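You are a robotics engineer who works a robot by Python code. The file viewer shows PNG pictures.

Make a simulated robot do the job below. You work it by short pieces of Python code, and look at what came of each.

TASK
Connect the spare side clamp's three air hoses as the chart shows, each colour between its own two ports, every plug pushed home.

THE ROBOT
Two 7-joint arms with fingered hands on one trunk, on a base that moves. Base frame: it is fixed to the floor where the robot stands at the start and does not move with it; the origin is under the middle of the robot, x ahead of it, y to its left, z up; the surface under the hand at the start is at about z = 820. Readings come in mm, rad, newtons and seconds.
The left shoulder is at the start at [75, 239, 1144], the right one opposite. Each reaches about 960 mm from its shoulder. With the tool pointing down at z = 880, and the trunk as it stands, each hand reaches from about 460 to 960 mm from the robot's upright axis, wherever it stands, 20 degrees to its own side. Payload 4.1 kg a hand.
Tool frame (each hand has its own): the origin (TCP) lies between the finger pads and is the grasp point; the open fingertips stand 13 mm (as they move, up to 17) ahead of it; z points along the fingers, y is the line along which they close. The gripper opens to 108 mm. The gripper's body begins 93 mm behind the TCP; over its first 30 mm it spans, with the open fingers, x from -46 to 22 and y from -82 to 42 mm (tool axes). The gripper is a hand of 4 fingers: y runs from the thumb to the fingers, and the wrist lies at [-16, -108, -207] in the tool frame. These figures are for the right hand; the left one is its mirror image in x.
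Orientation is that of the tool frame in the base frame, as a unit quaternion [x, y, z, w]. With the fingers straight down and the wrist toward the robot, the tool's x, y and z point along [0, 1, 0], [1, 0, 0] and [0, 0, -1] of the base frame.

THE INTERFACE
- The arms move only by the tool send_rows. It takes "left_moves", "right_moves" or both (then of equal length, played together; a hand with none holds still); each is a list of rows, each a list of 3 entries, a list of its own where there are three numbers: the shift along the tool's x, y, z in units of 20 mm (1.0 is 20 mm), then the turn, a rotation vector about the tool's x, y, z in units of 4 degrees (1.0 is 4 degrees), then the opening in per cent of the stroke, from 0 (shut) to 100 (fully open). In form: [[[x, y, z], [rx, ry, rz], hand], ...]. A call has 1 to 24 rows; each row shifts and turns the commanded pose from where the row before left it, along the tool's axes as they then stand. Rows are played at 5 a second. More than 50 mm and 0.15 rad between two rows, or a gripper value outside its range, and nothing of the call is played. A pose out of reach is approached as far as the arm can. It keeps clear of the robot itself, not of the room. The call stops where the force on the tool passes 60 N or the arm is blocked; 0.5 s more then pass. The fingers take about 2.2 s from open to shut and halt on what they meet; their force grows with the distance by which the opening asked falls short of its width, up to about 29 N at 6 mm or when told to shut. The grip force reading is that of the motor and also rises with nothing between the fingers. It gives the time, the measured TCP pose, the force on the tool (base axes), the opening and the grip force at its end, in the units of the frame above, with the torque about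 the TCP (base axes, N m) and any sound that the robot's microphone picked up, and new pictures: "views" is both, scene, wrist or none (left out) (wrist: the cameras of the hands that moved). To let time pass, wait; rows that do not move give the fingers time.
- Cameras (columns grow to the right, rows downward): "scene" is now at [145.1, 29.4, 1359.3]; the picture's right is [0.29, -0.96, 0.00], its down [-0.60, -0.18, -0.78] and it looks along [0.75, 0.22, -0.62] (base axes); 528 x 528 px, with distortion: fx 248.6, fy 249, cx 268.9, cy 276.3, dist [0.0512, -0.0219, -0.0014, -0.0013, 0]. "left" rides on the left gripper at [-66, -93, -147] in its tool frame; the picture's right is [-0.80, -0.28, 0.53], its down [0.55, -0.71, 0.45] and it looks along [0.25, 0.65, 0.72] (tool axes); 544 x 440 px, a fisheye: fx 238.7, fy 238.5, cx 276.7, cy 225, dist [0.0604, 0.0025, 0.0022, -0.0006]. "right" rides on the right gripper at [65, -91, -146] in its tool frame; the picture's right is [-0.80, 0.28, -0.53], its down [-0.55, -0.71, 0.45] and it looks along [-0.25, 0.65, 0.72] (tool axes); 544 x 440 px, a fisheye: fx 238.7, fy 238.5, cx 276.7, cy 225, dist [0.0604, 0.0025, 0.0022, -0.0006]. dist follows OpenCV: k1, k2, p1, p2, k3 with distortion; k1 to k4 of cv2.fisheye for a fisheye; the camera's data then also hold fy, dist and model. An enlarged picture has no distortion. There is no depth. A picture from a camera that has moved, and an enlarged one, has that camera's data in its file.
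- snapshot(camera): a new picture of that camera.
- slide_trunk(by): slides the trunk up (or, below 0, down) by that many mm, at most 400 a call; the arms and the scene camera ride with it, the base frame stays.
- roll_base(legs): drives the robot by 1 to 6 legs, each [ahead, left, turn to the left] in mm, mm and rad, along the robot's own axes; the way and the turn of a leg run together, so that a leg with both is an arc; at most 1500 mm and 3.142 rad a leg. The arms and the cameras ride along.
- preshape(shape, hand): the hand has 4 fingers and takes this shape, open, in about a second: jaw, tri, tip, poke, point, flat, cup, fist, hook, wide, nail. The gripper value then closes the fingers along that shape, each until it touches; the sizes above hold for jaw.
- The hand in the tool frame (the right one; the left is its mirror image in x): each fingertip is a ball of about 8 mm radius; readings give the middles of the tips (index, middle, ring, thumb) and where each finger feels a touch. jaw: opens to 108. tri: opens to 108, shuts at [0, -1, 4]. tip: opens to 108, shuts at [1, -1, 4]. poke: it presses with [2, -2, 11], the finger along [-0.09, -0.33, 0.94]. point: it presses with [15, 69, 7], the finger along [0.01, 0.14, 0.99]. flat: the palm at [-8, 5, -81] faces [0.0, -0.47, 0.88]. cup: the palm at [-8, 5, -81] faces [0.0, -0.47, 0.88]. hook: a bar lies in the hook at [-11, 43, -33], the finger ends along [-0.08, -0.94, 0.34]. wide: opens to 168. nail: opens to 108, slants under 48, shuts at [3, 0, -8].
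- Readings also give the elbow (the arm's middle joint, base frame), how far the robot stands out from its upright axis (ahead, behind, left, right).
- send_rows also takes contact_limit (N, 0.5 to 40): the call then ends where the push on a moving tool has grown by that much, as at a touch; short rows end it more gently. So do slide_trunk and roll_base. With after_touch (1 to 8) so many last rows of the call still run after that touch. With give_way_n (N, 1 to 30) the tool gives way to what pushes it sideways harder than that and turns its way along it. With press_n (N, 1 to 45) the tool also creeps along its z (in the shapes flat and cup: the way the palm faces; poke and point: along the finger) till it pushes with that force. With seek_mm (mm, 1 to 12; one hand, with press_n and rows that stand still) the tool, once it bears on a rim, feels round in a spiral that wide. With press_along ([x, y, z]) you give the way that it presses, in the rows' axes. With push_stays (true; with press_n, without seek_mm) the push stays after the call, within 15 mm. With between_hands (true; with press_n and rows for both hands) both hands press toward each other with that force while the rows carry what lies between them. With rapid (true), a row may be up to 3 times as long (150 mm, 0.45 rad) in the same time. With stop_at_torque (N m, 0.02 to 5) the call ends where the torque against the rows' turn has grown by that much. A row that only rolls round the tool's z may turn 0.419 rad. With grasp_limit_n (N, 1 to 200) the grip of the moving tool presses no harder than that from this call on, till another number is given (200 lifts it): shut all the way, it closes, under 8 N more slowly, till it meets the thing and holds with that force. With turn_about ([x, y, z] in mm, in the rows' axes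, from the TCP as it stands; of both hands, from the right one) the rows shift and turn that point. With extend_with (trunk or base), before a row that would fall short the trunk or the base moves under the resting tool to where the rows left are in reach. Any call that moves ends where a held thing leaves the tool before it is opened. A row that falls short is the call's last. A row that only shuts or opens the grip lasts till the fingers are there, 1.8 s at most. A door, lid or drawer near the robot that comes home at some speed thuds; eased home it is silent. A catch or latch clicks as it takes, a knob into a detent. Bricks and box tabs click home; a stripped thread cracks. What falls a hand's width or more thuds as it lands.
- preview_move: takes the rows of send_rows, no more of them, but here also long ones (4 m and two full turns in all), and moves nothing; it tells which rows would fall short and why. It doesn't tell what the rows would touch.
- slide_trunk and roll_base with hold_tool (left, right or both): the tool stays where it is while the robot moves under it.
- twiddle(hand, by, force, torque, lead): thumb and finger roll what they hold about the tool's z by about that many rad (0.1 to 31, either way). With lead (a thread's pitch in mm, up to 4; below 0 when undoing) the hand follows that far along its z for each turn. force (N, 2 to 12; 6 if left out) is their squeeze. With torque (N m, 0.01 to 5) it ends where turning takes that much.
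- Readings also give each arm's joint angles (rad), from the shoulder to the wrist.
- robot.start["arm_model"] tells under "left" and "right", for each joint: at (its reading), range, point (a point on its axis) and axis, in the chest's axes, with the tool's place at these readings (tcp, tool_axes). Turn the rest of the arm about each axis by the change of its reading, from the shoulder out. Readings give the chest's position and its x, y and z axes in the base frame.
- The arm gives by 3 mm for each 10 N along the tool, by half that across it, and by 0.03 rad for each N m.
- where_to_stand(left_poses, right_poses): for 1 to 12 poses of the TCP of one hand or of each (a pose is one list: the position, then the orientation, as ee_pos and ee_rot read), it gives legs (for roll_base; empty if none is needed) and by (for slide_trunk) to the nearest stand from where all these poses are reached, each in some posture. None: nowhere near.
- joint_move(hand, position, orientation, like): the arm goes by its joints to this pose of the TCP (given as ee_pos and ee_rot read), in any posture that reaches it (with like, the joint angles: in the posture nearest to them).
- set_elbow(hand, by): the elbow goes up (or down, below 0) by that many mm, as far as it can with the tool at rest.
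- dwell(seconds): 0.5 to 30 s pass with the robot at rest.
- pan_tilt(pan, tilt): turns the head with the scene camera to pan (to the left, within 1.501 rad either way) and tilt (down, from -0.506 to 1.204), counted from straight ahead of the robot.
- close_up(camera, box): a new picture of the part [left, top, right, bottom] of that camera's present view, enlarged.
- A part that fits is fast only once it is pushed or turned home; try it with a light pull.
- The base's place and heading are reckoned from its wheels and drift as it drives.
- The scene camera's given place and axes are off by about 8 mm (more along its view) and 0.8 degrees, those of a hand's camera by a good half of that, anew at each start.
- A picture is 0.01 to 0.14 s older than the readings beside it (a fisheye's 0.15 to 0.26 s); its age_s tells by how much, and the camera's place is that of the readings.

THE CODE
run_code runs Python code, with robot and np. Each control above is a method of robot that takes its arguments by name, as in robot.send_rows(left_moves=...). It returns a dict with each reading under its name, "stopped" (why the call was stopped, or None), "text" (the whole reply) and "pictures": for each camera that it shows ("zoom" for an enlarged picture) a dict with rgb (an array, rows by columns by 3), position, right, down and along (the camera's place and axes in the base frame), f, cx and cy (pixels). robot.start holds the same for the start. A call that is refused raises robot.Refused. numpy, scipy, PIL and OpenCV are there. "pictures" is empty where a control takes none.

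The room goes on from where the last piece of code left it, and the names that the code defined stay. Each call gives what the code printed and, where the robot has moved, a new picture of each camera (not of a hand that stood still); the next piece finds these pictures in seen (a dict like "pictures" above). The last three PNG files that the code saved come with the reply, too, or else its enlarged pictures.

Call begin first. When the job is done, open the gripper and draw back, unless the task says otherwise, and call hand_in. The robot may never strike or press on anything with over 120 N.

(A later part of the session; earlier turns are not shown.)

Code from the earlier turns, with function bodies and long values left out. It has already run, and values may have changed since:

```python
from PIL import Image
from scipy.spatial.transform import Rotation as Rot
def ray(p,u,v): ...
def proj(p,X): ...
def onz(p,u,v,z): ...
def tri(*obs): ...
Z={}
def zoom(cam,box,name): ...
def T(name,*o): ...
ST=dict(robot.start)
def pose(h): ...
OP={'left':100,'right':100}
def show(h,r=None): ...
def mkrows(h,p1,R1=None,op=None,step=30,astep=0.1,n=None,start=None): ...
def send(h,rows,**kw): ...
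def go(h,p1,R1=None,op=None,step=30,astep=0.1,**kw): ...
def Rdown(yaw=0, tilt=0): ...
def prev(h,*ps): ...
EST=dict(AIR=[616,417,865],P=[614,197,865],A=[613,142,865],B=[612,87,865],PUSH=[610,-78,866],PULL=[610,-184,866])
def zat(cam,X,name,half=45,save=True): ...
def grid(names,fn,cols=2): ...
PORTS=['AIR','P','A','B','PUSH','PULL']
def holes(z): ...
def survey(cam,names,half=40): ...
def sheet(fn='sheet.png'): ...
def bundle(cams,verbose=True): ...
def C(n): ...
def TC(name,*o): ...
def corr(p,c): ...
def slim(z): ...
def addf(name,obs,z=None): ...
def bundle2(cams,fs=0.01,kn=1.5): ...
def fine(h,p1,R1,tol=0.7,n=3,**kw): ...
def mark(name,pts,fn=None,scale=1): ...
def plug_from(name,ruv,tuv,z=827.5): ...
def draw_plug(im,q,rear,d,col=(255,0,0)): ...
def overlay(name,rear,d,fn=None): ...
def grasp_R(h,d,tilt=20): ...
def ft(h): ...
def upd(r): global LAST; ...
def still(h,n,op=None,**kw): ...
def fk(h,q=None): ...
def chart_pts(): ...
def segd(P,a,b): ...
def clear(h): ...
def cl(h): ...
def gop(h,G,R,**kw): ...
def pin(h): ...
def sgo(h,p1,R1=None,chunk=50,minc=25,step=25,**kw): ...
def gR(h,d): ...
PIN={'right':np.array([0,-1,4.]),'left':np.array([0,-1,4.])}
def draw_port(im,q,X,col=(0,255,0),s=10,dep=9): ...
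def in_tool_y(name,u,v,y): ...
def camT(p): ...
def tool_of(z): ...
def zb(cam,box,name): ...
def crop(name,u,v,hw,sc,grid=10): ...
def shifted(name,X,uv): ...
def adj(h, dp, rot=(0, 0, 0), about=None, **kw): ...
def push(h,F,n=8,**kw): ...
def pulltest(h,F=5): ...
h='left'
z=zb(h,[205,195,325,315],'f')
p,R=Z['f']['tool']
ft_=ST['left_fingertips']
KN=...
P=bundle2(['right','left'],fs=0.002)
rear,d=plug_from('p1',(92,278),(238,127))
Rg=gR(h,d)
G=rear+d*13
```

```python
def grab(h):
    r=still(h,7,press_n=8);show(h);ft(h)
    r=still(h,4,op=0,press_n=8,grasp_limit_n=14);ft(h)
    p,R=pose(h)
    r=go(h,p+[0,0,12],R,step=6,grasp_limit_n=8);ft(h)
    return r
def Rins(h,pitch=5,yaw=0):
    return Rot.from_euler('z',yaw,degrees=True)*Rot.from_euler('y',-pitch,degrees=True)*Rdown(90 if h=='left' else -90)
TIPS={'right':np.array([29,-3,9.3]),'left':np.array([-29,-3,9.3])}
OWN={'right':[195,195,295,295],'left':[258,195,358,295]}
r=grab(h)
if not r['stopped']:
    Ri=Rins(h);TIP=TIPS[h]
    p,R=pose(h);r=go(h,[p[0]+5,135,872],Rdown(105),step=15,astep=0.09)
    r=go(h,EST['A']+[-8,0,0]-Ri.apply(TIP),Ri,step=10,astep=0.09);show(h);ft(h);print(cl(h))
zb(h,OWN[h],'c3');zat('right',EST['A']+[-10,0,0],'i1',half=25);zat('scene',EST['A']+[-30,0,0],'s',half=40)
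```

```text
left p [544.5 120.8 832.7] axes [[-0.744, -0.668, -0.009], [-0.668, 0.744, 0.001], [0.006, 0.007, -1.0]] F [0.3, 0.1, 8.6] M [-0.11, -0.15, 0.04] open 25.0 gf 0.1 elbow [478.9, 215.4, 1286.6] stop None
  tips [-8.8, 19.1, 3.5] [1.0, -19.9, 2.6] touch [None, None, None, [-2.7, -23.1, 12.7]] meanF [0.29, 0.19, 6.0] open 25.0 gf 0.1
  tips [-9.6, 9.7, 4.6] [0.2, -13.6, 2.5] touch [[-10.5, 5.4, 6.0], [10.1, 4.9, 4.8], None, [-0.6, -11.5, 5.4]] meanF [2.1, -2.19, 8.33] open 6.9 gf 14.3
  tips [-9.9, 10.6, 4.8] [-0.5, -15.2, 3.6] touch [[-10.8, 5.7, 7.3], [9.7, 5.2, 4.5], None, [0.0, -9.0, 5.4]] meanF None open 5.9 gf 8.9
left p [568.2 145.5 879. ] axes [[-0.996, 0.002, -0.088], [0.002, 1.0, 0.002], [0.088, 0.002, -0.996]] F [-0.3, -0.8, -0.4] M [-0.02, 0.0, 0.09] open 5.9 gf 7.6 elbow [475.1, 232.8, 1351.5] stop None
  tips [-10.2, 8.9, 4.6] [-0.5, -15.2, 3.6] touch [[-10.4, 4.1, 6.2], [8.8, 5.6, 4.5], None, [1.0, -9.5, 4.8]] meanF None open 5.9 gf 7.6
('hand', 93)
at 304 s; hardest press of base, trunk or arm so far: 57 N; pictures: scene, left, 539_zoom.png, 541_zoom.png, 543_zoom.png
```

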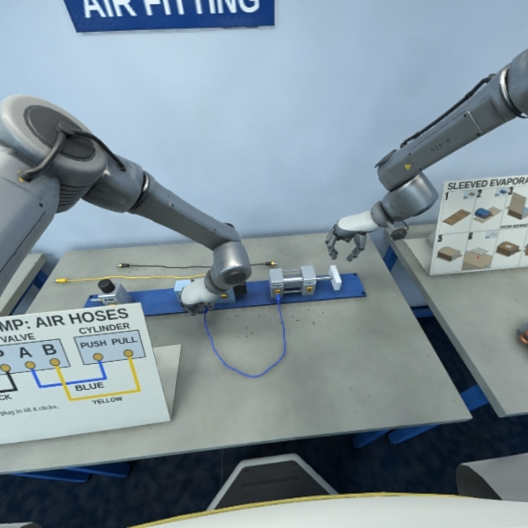

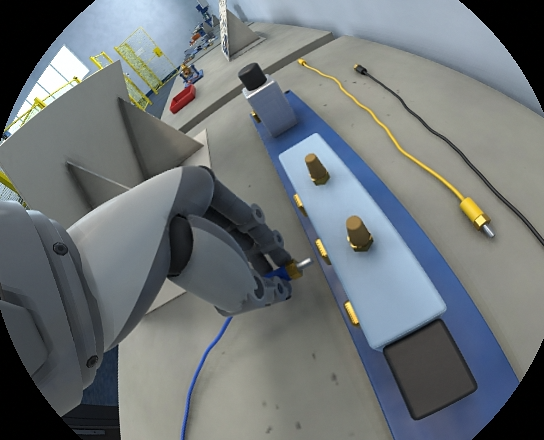

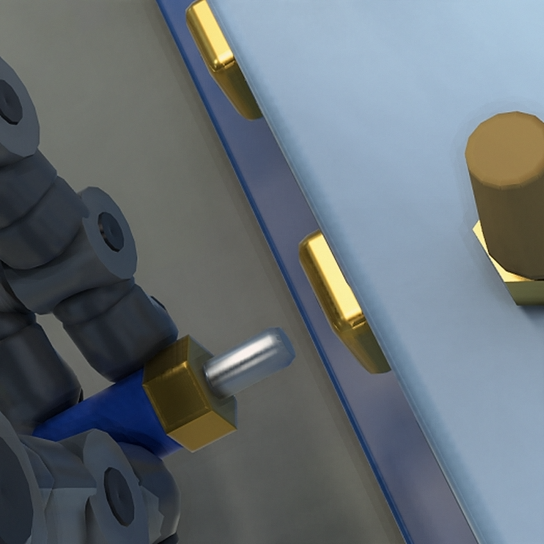

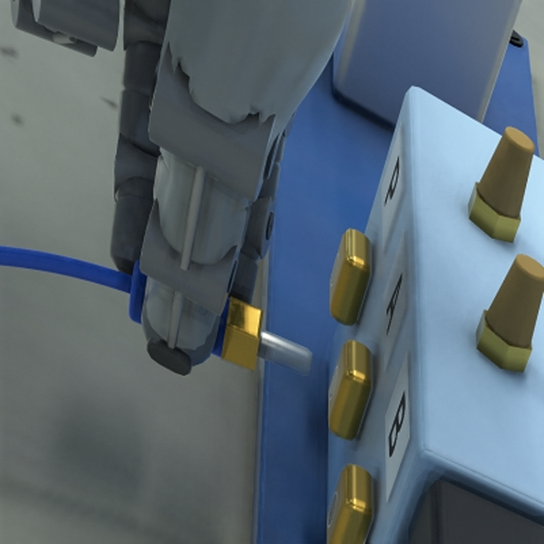

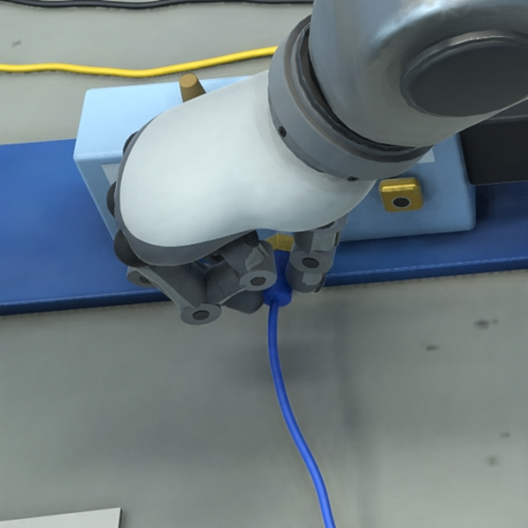

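```python
print(proj(C('i1'),EST['A']),proj(C('c3'),EST['A']),proj(C('s'),EST['B']))
Image.fromarray(np.hstack([crop('i1',290,360,100,3),crop('c3',290,340,150,2)])).save('o.png')
```

```text
[337.38 381.23] [325.55 327.04] [388.34 207.87]
at 304 s; hardest press of base, trunk or arm so far: 57 N; pictures: o.png
```

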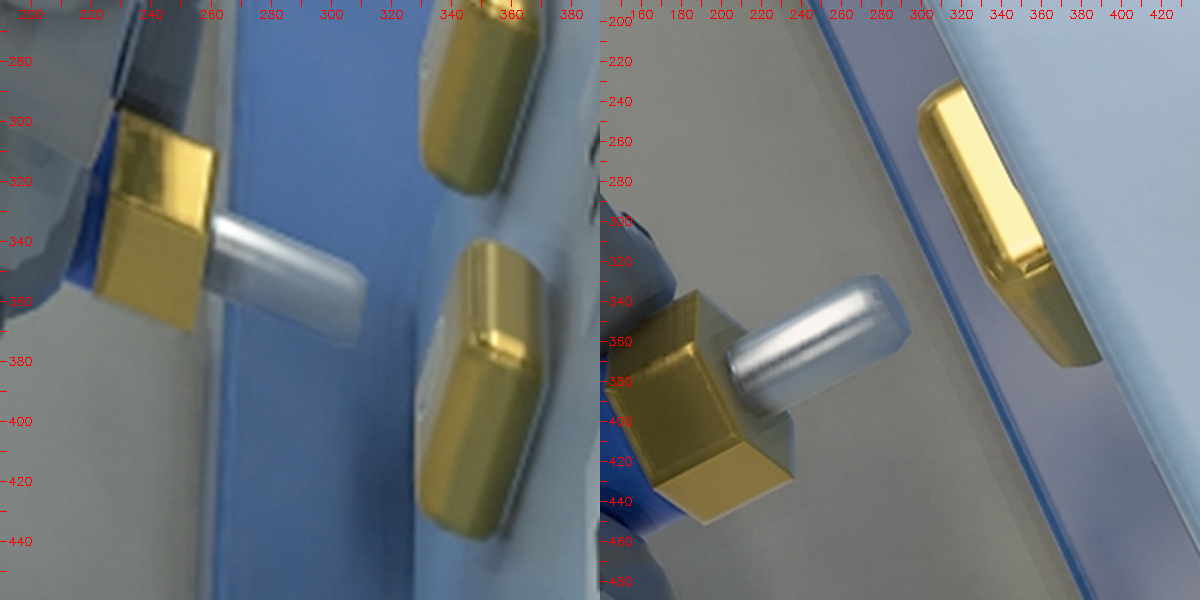

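```python
def rel(port,own,oth,sc=None):
    X=EST[port];qo=shifted('c3',X,own[0]);qx=shifted('i1',X,oth[0])
    t,e=tri((qo,*own[1]),(qx,*oth[1]));b,e2=tri((qo,*own[2]),(qx,*oth[2]));dd=(t-b)/np.linalg.norm(t-b)
    print('tip-port',t-X,e,'base',b-X,e2,'len',np.linalg.norm(t-b).round(1),'yaw',np.degrees(np.arctan2(dd[1],dd[0])).round(1),'pitch up',np.degrees(np.arcsin(dd[2])).round(1))
    p,R=Z['c3']['tool'];o,w=ray(C('c3'),*own[1]);print('tip in tool',R.inv().apply(o+w*np.linalg.norm(t-qo['position'])-p))
    if sc:
        qs=shifted('s',EST[sc[0]],sc[1]);o,w=ray(qs,*sc[2]);x=t[0]-42.3;print('rear by scene',o+w*(x-o[0])/w[0]-X)
    return t-X,dd
off,dd=rel('A',[(337,309),(286,343),(211,381)],[(333.5,383),(308,362),(258,340)],('B',(401,202),(274,299)))
```

```text
tip-port [-8.15 -3.65  4.42] [0.45 0.45] base [-20.74  -3.04   3.87] [0.73 0.73] len 12.6 yaw -2.8 pitch up 2.5
tip in tool [-30.92  -5.02   5.23]
rear by scene [-50.45  -0.11   2.74]
at 304 s; hardest press of base, trunk or arm so far: 57 N; pictures: none, as the robot has not moved
```

```python
TIP=np.array([-30.9,-5,5.2])
adj(h,[4.5,3.6,-4.3],(0,2.5,3.5),step=4);show(h)
def look(h,port,ci=(290,360),cc=(290,340)):
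    o='left' if h=='right' else 'right'
    zb(h,OWN[h],'c3');zat(o,EST[port]+[-10,0,0],'i1',half=25)
    e=proj(C('i1'),EST[port]+[-8,0,0])
    Image.fromarray(np.hstack([crop('i1',e[0],e[1],100,3),crop('c3',*cc,150,2)])).save('o.png')
look(h,'A')
```

```text
left p [572.8 147.2 874.8] axes [[-0.997, -0.056, -0.046], [-0.056, 0.998, 0.003], [0.046, 0.005, -0.999]] F [0.6, 0.9, 0.2] M [-0.02, -0.01, 0.0] open 6.6 gf 8.4 elbow [475.4, 236.5, 1340.0] stop None
at 305 s; hardest press of base, trunk or arm so far: 57 N; pictures: scene, left, o.png
```

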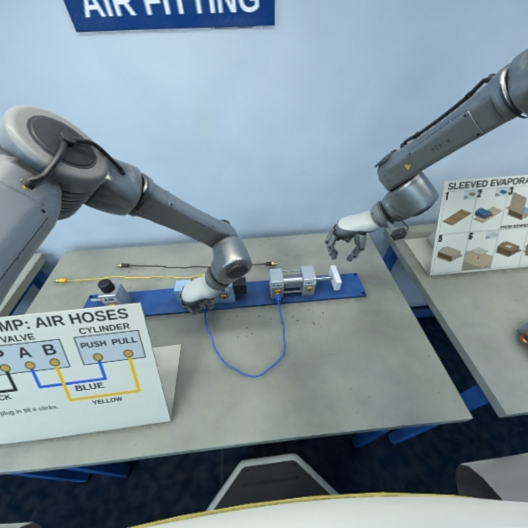

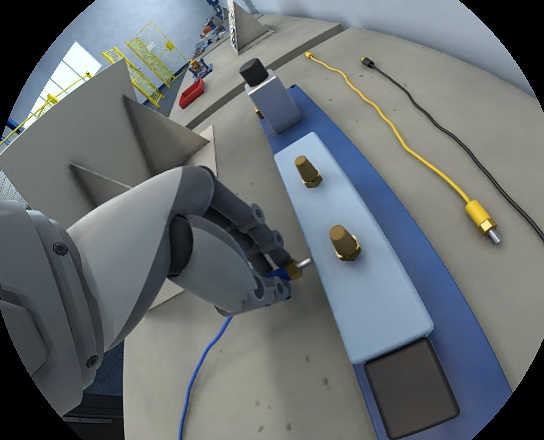

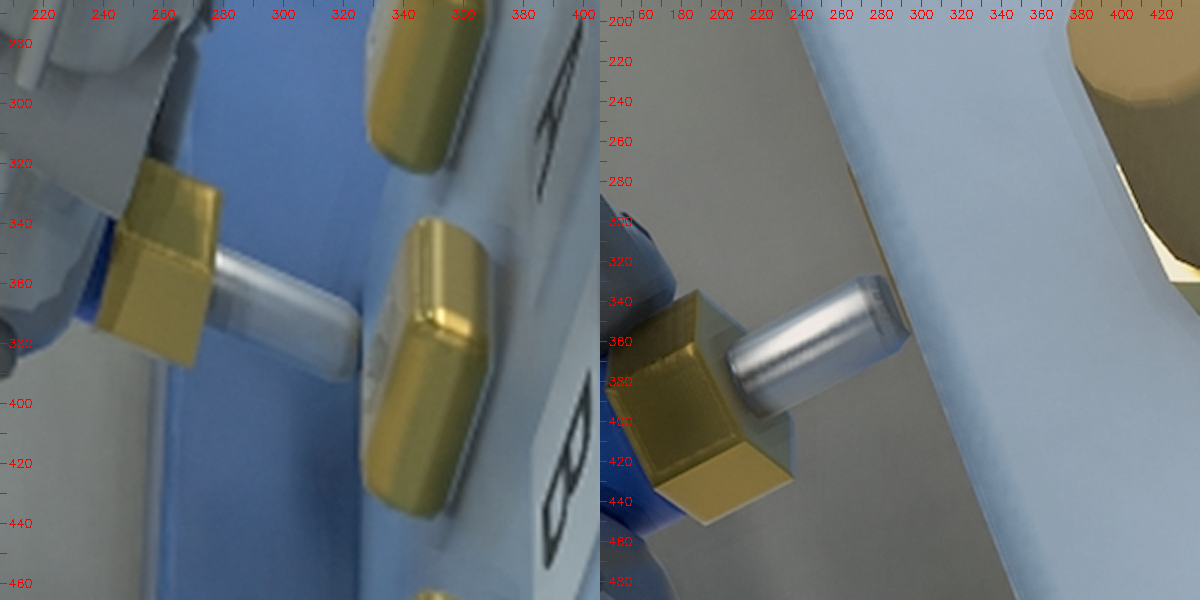

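```python
p0=pose(h)[0]
r=adj(h,[10,0,0],step=2,contact_limit=3);show(h);ft(h);print(pose(h)[0]-p0)
look(h,'A')
```

```text
STOPPED stopped in row 5 (left hand): the force on the tool changed by as much as was asked; the commanded pose now lies on the row's line, as far along as the tool got
left p [579.6 146.  876. ] axes [[-0.997, -0.054, -0.05], [-0.054, 0.999, 0.003], [0.05, 0.005, -0.999]] F [0.7, -0.5, 0.7] M [-0.01, -0.01, -0.02] open 6.2 gf 8.2 elbow [475.9, 237.1, 1338.4] stop stopped in row 5 (left hand): the force on the tool changed by as much as was asked; the commanded pose now lies on the row's line, as far along as the tool got
  tips [-10.2, 8.6, 3.9] [-0.1, -14.5, 3.7] touch [[-11.5, 3.7, 7.0], [9.0, 4.0, 5.4], None, [0.0, -9.6, 4.8]] meanF None open 6.2 gf 8.2
[ 6.8 -1.2  1.2]
at 307 s; hardest press of base, trunk or arm so far: 57 N; pictures: scene, left, o.png
```

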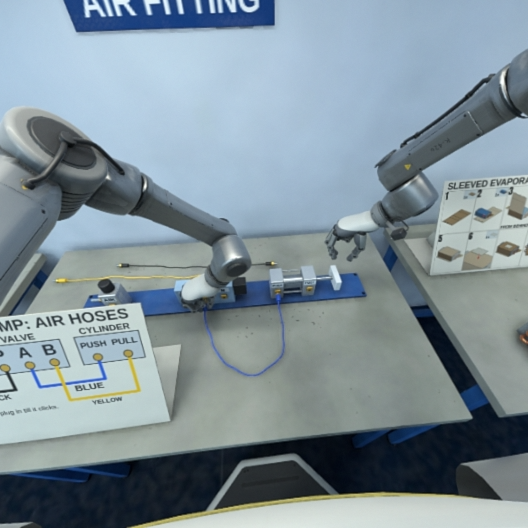

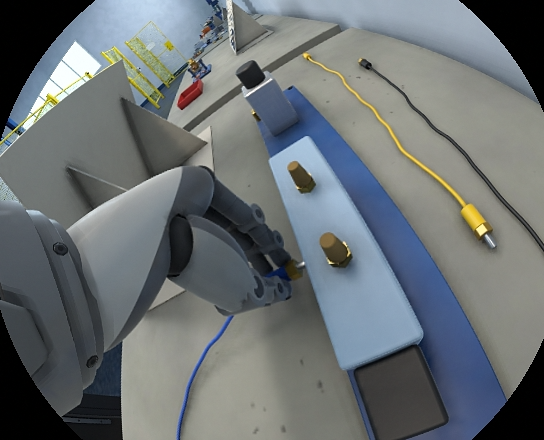

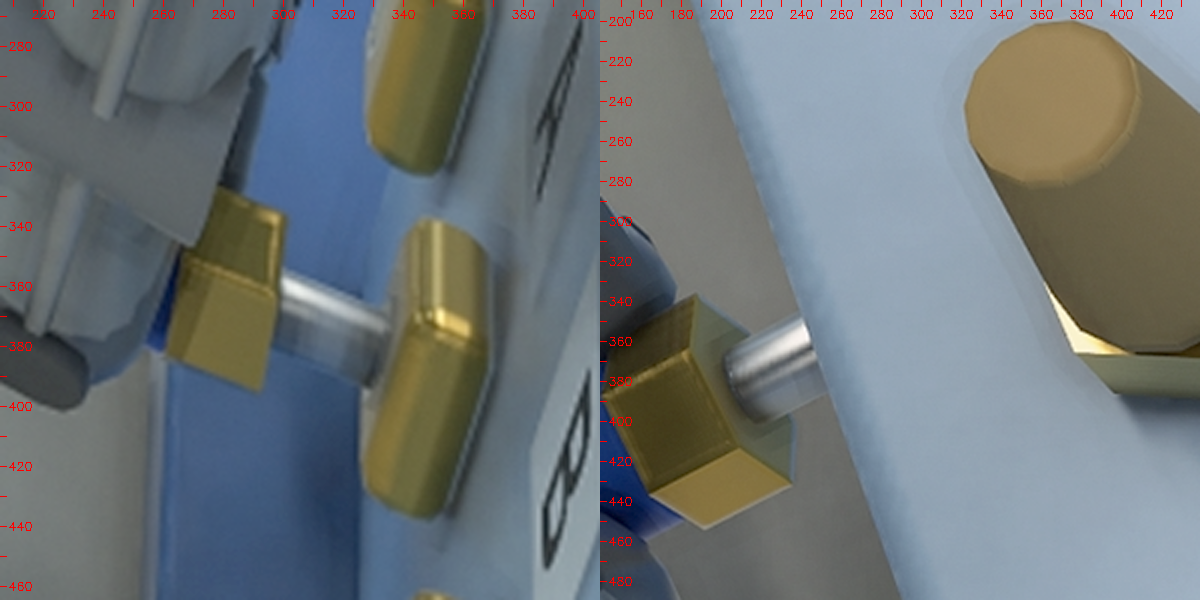

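```python
r=push(h,12,n=8,grasp_limit_n=20);show(h)
look(h,'A')
```

```text
moved [ 2.5  1.  -1.9] F [-11.4, -0.7, 2.7] None
  tips [-9.4, 8.0, 4.5] [0.6, -13.8, 4.7] touch [[-10.5, 4.1, 4.7], [8.9, 3.6, 5.3], None, [0.4, -9.0, 5.0]] meanF [-8.28, 0.12, 1.05] open 4.9 gf 19.8
5]
hardest press of base, trunk or arm so far: 57 N
stops so far: 1
left p [582.1 147.  874.1] axes [[-0.998, -0.052, -0.042], [-0.052, 0.999, 0.003], [0.042, 0.005, -0.999]] F [-11.4, -0.7, 2.7] M [-0.01, 0.0, -0.03] open 4.9 gf 19.8 elbow [475.5, 236.7, 1334.3] stop None
at 309 s; hardest press of base, trunk or arm so far: 57 N; pictures: scene, left, o.png
```

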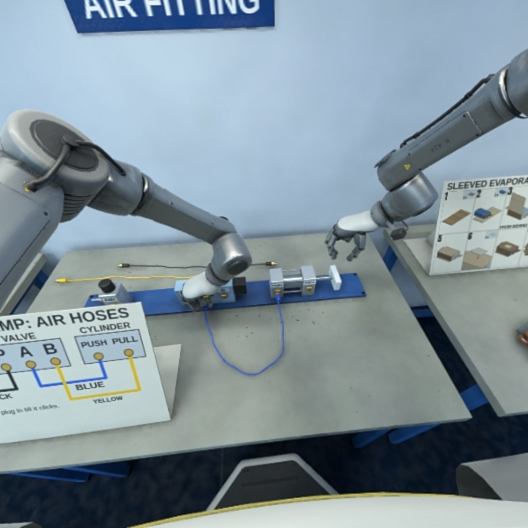

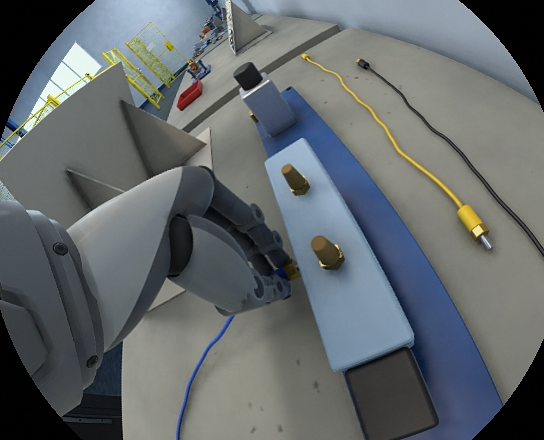

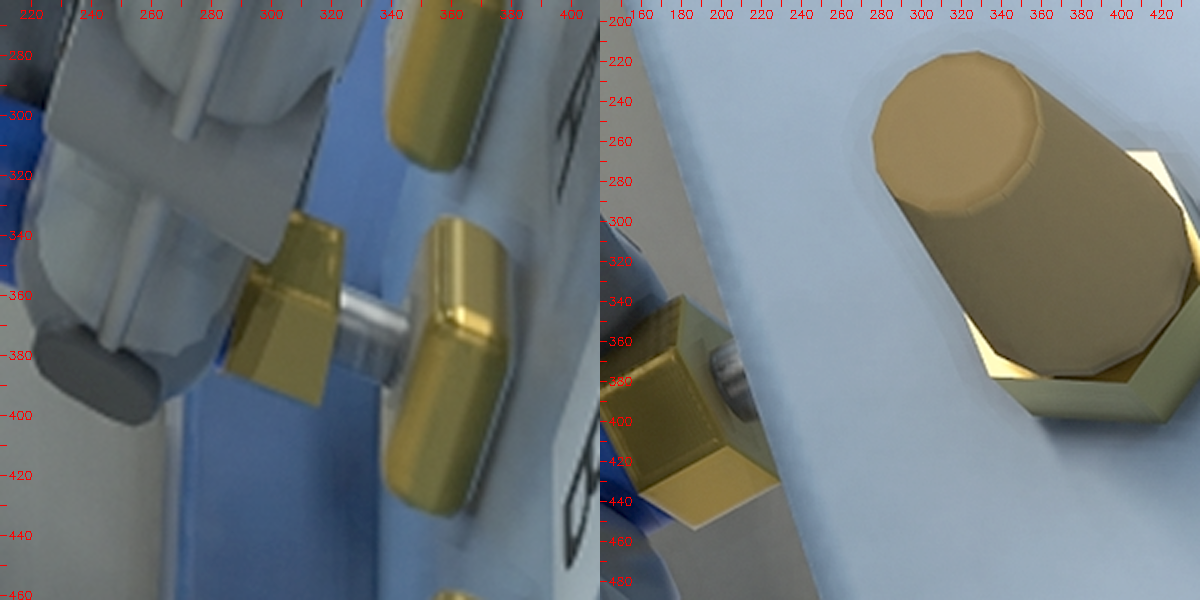

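```python
r=push(h,20,n=8,grasp_limit_n=200);show(h)
look(h,'A')
```

```text
moved [ 3.2 -1.3  2.2] F [-19.2, -2.0, 5.8] None
  tips [-6.2, 7.1, 3.6] [0.1, -13.8, 2.6] touch [[-5.2, 4.1, 5.5], [4.7, 3.8, 7.3], None, [-1.0, -8.8, 6.0]] meanF [-17.06, -0.55, 4.64] open 3.4 gf 29.1
5]
hardest press of base, trunk or arm so far: 57 N
stops so far: 1
left p [585.3 145.7 876.3] axes [[-0.998, -0.052, -0.036], [-0.052, 0.999, 0.003], [0.036, 0.005, -0.999]] F [-19.2, -2.0, 5.8] M [-0.08, 0.07, -0.11] open 3.4 gf 29.1 elbow [473.6, 238.1, 1333.0] stop None
at 311 s; hardest press of base, trunk or arm so far: 57 N; pictures: scene, o.png
```

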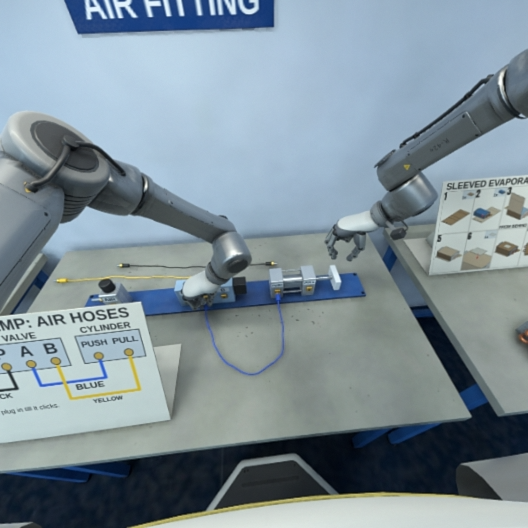

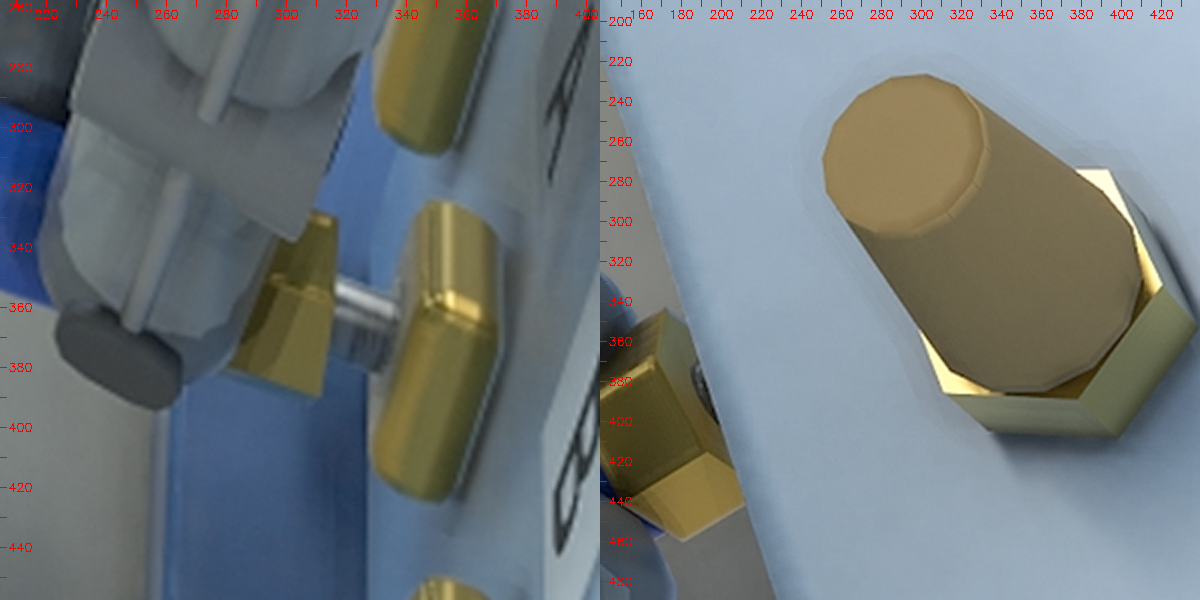

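```python
p,R=pose(h)
r=go(h,p+[-2,0,0],R,op=22);r=still(h,2);show(h)
r=go(h,[583,146,871.3],Rins(h,0),step=5);show(h)
look(h,'A');a=np.array(Image.open('o.png'))
r=still(h,3,op=0,grasp_limit_n=200);show(h);ft(h)
r=push(h,22,n=10);show(h)
look(h,'A');Image.fromarray(np.vstack([a,np.array(Image.open('o.png'))])).save('o.png')
```

```text
left p [592.6 147.7 874.8] axes [[-0.997, -0.056, -0.048], [-0.056, 0.998, 0.001], [0.048, 0.003, -0.999]] F [0.4, -0.3, 0.8] M [0.03, -0.01, -0.01] open 22.3 gf 0.0 elbow [475.1, 232.7, 1336.0] stop None
left p [581.3 144.6 870.4] axes [[-1.0, 0.0, 0.002], [0.0, 1.0, 0.0], [-0.002, 0.0, -1.0]] F [0.6, 0.0, 0.0] M [-0.03, 0.02, 0.0] open 22.6 gf 0.0 elbow [473.9, 238.8, 1332.2] stop None
left p [581.  146.6 869.2] axes [[-1.0, -0.002, 0.006], [-0.002, 1.0, 0.0], [-0.006, -0.0, -1.0]] F [-4.5, 2.2, -0.5] M [0.04, 0.12, 0.19] open 3.4 gf 28.9 elbow [476.1, 237.4, 1330.9] stop None
  tips [-16.2, 7.1, 4.6] [-1.0, -12.4, 3.3] touch [[-15.6, 5.2, 0.8], [6.2, 5.8, 2.8], None, [-1.9, -7.0, 0.9]] meanF [-1.47, 0.67, 0.27] open 3.4 gf 28.9
>> heard: snap
moved [ 8.3 -1.8 -1. ] F [-18.7, -0.9, -0.8] None
  tips [-6.8, 7.7, 4.1] [-1.1, -11.1, 3.2] touch [[-7.0, 4.9, 0.5], [6.1, 4.6, 0.2], None, [-0.7, -7.3, -0.4]] meanF [-14.77, -0.24, -0.05] open 4.3 gf 29.1
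5]
heard: snap
hardest press of base, trunk or arm so far: 57 N
stops so far: 1
left p [589.3 144.8 868.2] axes [[-1.0, 0.002, 0.01], [0.002, 1.0, -0.0], [-0.01, 0.0, -1.0]] F [-18.7, -0.9, -0.8] M [0.01, -0.02, 0.01] open 4.3 gf 29.1 elbow [475.2, 235.6, 1325.8] stop None
at 317 s; hardest press of base, trunk or arm so far: 57 N; pictures: scene, left, o.png
```

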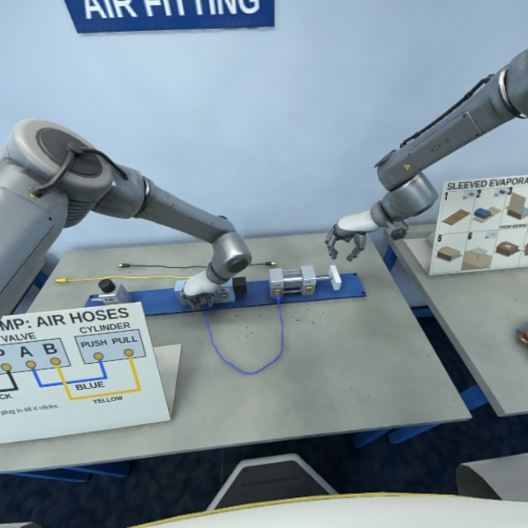

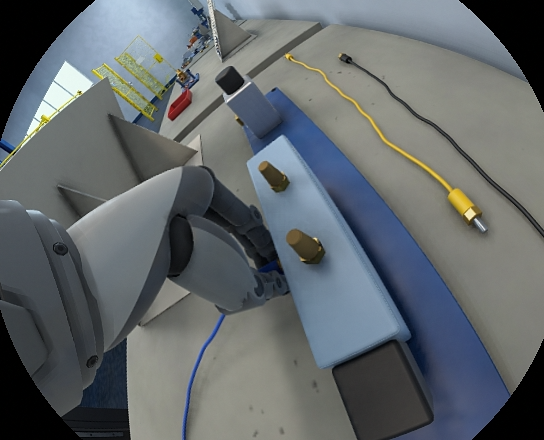

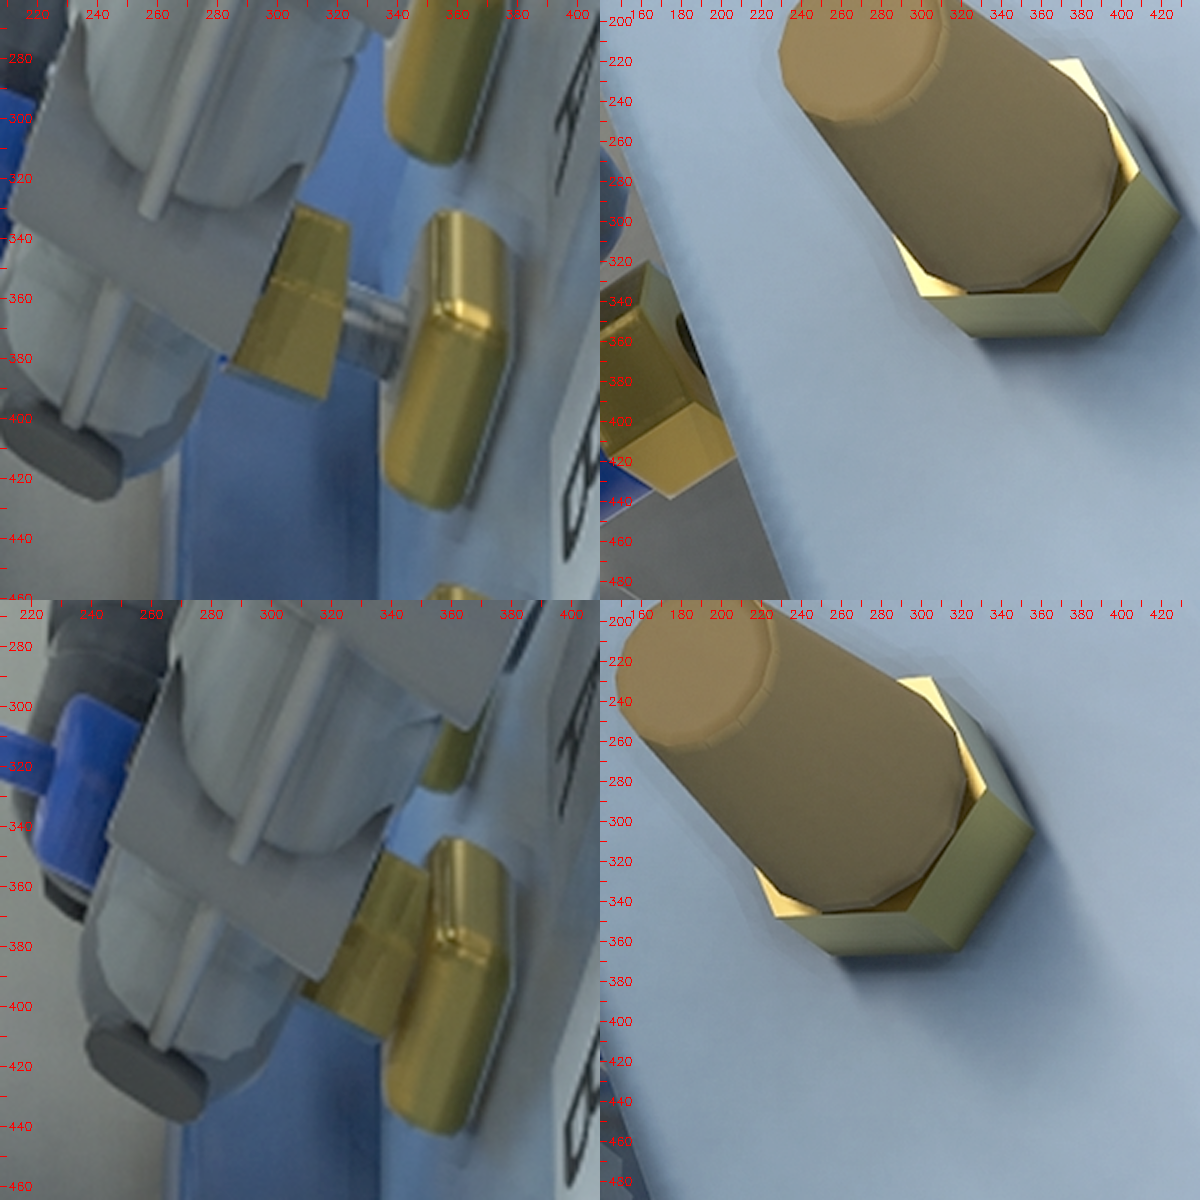

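```python
pulltest(h)
r=still(h,2,op=24);show(h)
r=go(h,[565,146,905],Rins(h,0),step=15)
look(h,'A')
r=sgo(h,[570,160,1050],Rdown(60));show(h);print(cl(h))
r=upd(robot.pan_tilt(pan=0.15,tilt=0.75))
```

```text
pull moved [-9.2 -1.  -2.6] F [-0.3, -2.6, -4.4] None
left p [579.6 144.2 865.6] axes [[-1.0, -0.004, 0.008], [-0.004, 1.0, 0.0], [-0.008, -0.0, -1.0]] F [-1.0, 0.8, 0.1] M [0.02, 0.01, 0.01] open 25.8 gf 0.1 elbow [474.2, 235.2, 1326.7] stop None
left p [ 569.3  161.8 1050.4] axes [[-0.867, 0.499, -0.003], [0.499, 0.867, 0.003], [0.004, 0.001, -1.0]] F [0.9, 0.2, -0.4] M [0.02, 0.02, -0.01] open 25.8 gf 0.1 elbow [427.1, 299.3, 1494.3] stop None
('hand', 64)
at 328 s; hardest press of base, trunk or arm so far: 57 N; pictures: scene, left, o.png
```

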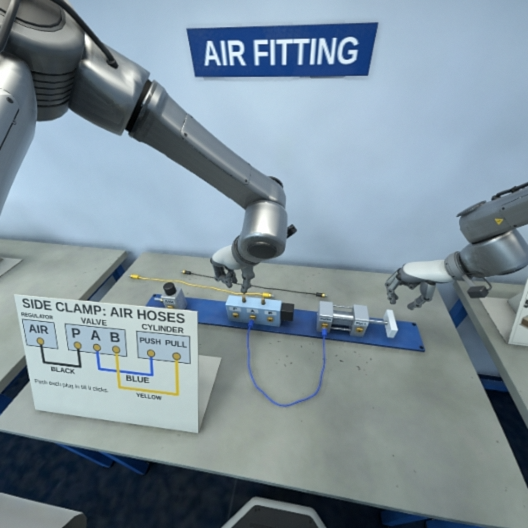

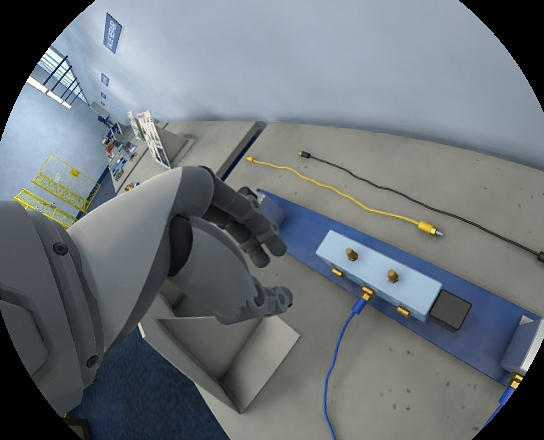

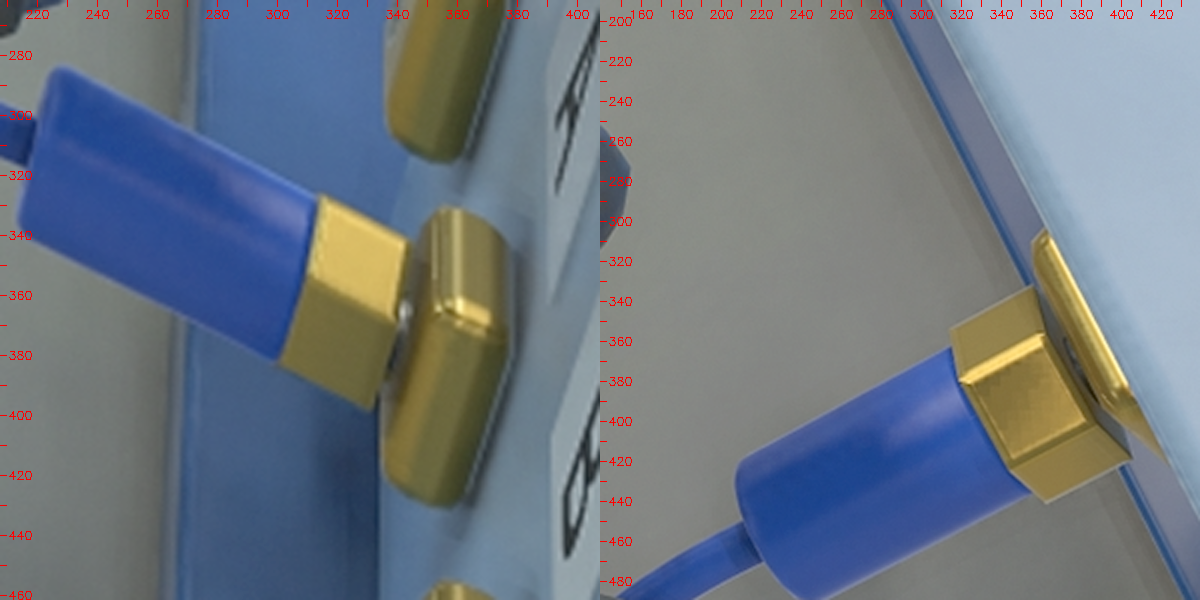

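```python
zat('right',EST['PUSH'],'v1',half=20);zat('left',EST['A'],'v2',half=20);zat('right',EST['A'],'v3',half=20)
```

```text
at 328 s; hardest press of base, trunk or arm so far: 57 N; pictures: 591_zoom.png, 593_zoom.png, 595_zoom.png
```

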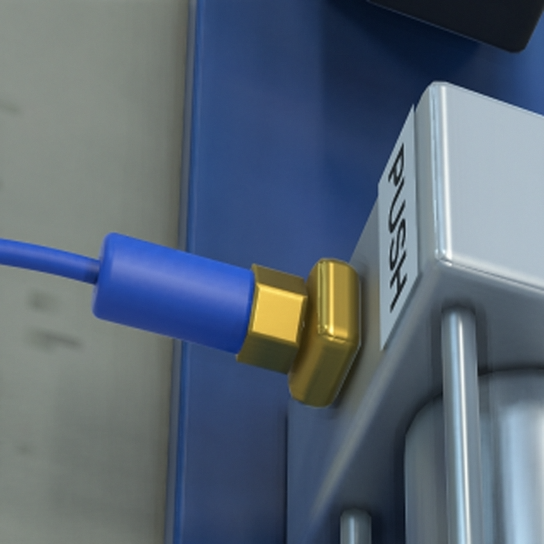

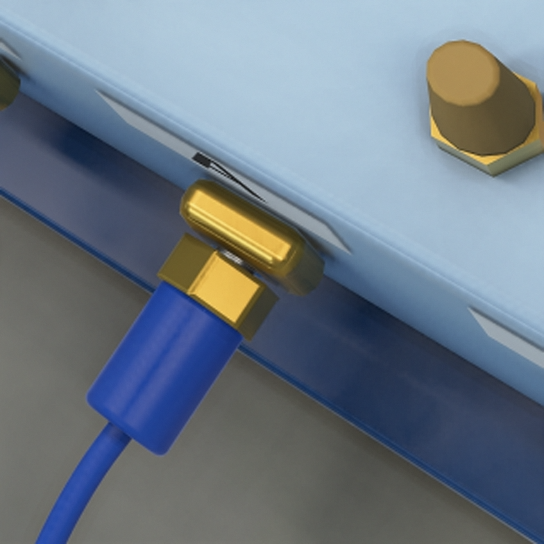

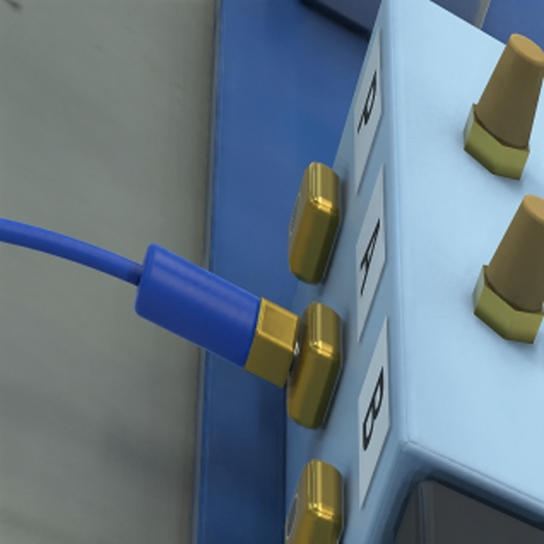

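```python
r=sgo(h,[565,146,930],Rins(h,0));r=go(h,[575,146,895],Rins(h,0),step=15);r=go(h,[587,145.5,873],Rins(h,0),step=8);show(h)
r=still(h,3,op=0,grasp_limit_n=200);show(h);ft(h)
r=push(h,8,n=6);r=push(h,20,n=8);show(h)
look(h,'A');a=np.array(Image.open('o.png'))
def unload(h):
    for i in range(8):
        F=ST[h+'_ft_force']
        if F[0]>-5:break
        p,R=pose(h);r=send(h,[[(R.inv().apply([-1.5,0,0])/20).tolist(),[0,0,0],OP[h]]]);print('unload',r[h+'_ft_force'],pose(h)[0])
unload(h)
r=still(h,2,op=24);show(h)
r=go(h,[565,146,905],Rins(h,0),step=15)
look(h,'A');Image.fromarray(np.vstack([a,np.array(Image.open('o.png'))])).save('o.png')
```

```text
left p [586.8 147.2 872.7] axes [[-1.0, -0.006, 0.0], [-0.006, 1.0, -0.002], [0.0, -0.002, -1.0]] F [-0.9, 0.6, -0.6] M [0.0, -0.02, -0.01] open 25.8 gf 0.1 elbow [477.1, 240.0, 1332.9] stop None
left p [583.6 147.6 872. ] axes [[-1.0, -0.004, -0.002], [-0.004, 1.0, -0.0], [0.002, 0.0, -1.0]] F [-4.6, 0.6, -1.0] M [0.03, 0.09, 0.2] open 5.1 gf 28.8 elbow [477.0, 240.8, 1328.4] stop None
  tips [-12.6, 8.2, 3.7] [-0.4, -11.5, 1.7] touch [[-13.8, 4.8, 2.2], [7.2, 6.4, 2.5], None, [-0.7, -6.6, 1.3]] meanF [-1.82, 0.21, 0.04] open 5.1 gf 28.8
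moved [ 1.5 -1.8 -0.5] F [-6.8, -0.3, -0.2] None
  tips [-7.1, 9.0, 5.4] [0.1, -12.7, 2.7] touch [[-6.3, 5.6, 3.3], [8.0, 5.9, 3.3], None, [-0.9, -6.8, 1.8]] meanF [-7.0, 0.48, -0.03] open 3.0 gf 29.0
9]
hardest press of base, trunk or arm so far: 57 N
stops so far: 1
moved [ 1.2  0.4 -1. ] F [-21.0, 0.1, 0.1] None
  tips [-8.1, 8.8, 5.5] [0.1, -12.7, 2.7] touch [[-7.0, 5.1, 1.9], [7.9, 6.2, 3.6], None, [-0.8, -6.7, 1.8]] meanF [-17.74, 0.26, -0.02] open 2.8 gf 28.9
9]
hardest press of base, trunk or arm so far: 57 N
stops so far: 1
left p [586.3 146.2 870.5] axes [[-1.0, -0.004, 0.006], [-0.004, 1.0, 0.0], [-0.006, -0.0, -1.0]] F [-21.0, 0.1, 0.1] M [0.02, 0.1, 0.05] open 2.8 gf 28.9 elbow [474.5, 241.4, 1326.2] stop None
unload [-16.8, -1.9, -0.1] [586.1 146.4 870.4]
unload [-13.0, -0.4, -0.2] [586.  146.3 870.3]
unload [-10.2, -0.8, 0.4] [585.9 146.3 870.3]
unload [-5.2, 0.4, 0.5] [586.2 146.6 870.4]
unload [-3.6, -0.1, -0.6] [586.1 146.5 870.6]
left p [585.7 147.1 873.6] axes [[-1.0, 0.002, -0.002], [0.002, 1.0, -0.002], [0.002, -0.002, -1.0]] F [1.8, -0.3, 0.4] M [-0.01, 0.01, -0.01] open 25.9 gf 0.1 elbow [475.9, 243.2, 1331.9] stop None
at 347 s; hardest press of base, trunk or arm so far: 57 N; pictures: scene, left, o.png
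```

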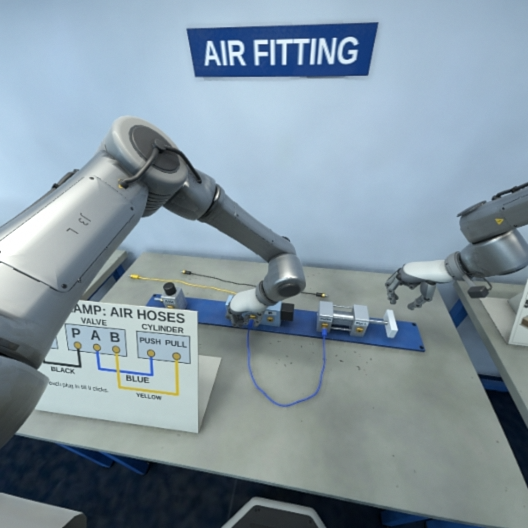

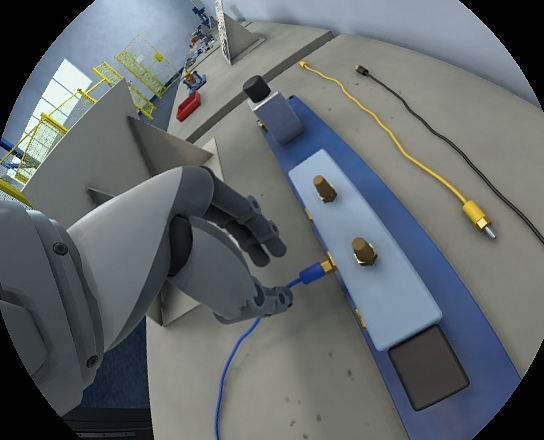

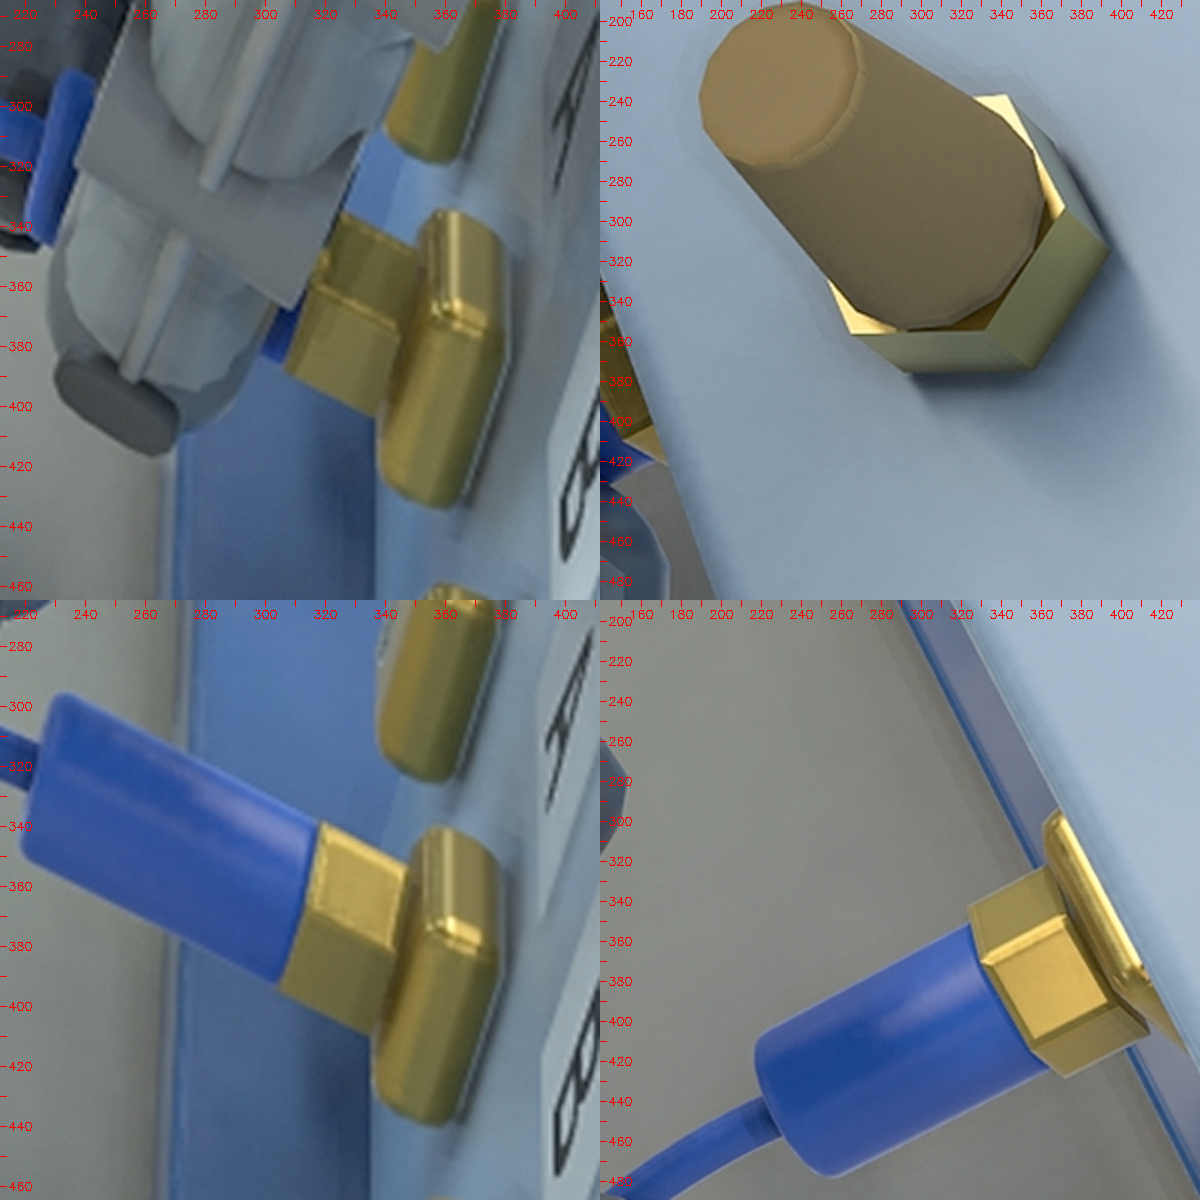

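```python
r=sgo('left',[580,160,1060],Rdown(75));r=sgo('left',[620,300,1230],Rdown(30));r=sgo('left',[620,470,1260],Rdown(-30));show('left');print(cl('left'))
h='right'
prev(h,([720,60,1000],Rdown(0)),([754,110,833],Rdown(0)))
r=sgo(h,[680,-100,1030],Rdown(10));r=sgo(h,[745,70,980],Rdown(0));r=sgo(h,[750,70,900],Rdown(0));show(h)
upd(robot.dwell(seconds=0.5));zat(h,[754,112,827],'p1',half=45)
```

```text
left p [ 620.2  414.1 1250.4] axes [[0.183, 0.983, -0.008], [0.983, -0.183, -0.009], [-0.011, -0.006, -1.0]] F [-0.4, -0.2, -0.3] M [0.01, 0.0, 0.01] open 25.8 gf 0.1 elbow [206.8, 577.9, 1431.9] stop None
('hand', 182)
right hand would fall short: row 2 (row 2: joint 3 at its end (1 is at the shoulder); short by 25.0 mm and 0.07 rad; another posture of the arm reaches the last pose; with extend_with the robot looks for a place from which the rows are in reach)
right fingertips at the last pose, as now bent (base frame): [[774.0, 119.0, 828.0], [775.0, 100.0, 828.0], [746.0, 83.0, 892.0], [732.0, 109.0, 829.0]]
right p [750.7  71.  899.6] axes [[0.001, 1.0, -0.003], [1.0, -0.001, 0.003], [0.003, -0.003, -1.0]] F [0.3, -0.1, 0.8] M [0.0, -0.01, 0.01] open 27.4 gf 0.1 elbow [466.1, -150.0, 1309.3] stop None
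at 369 s; hardest press of base, trunk or arm so far: 57 N; pictures: scene, right, left, 640_zoom.png
```

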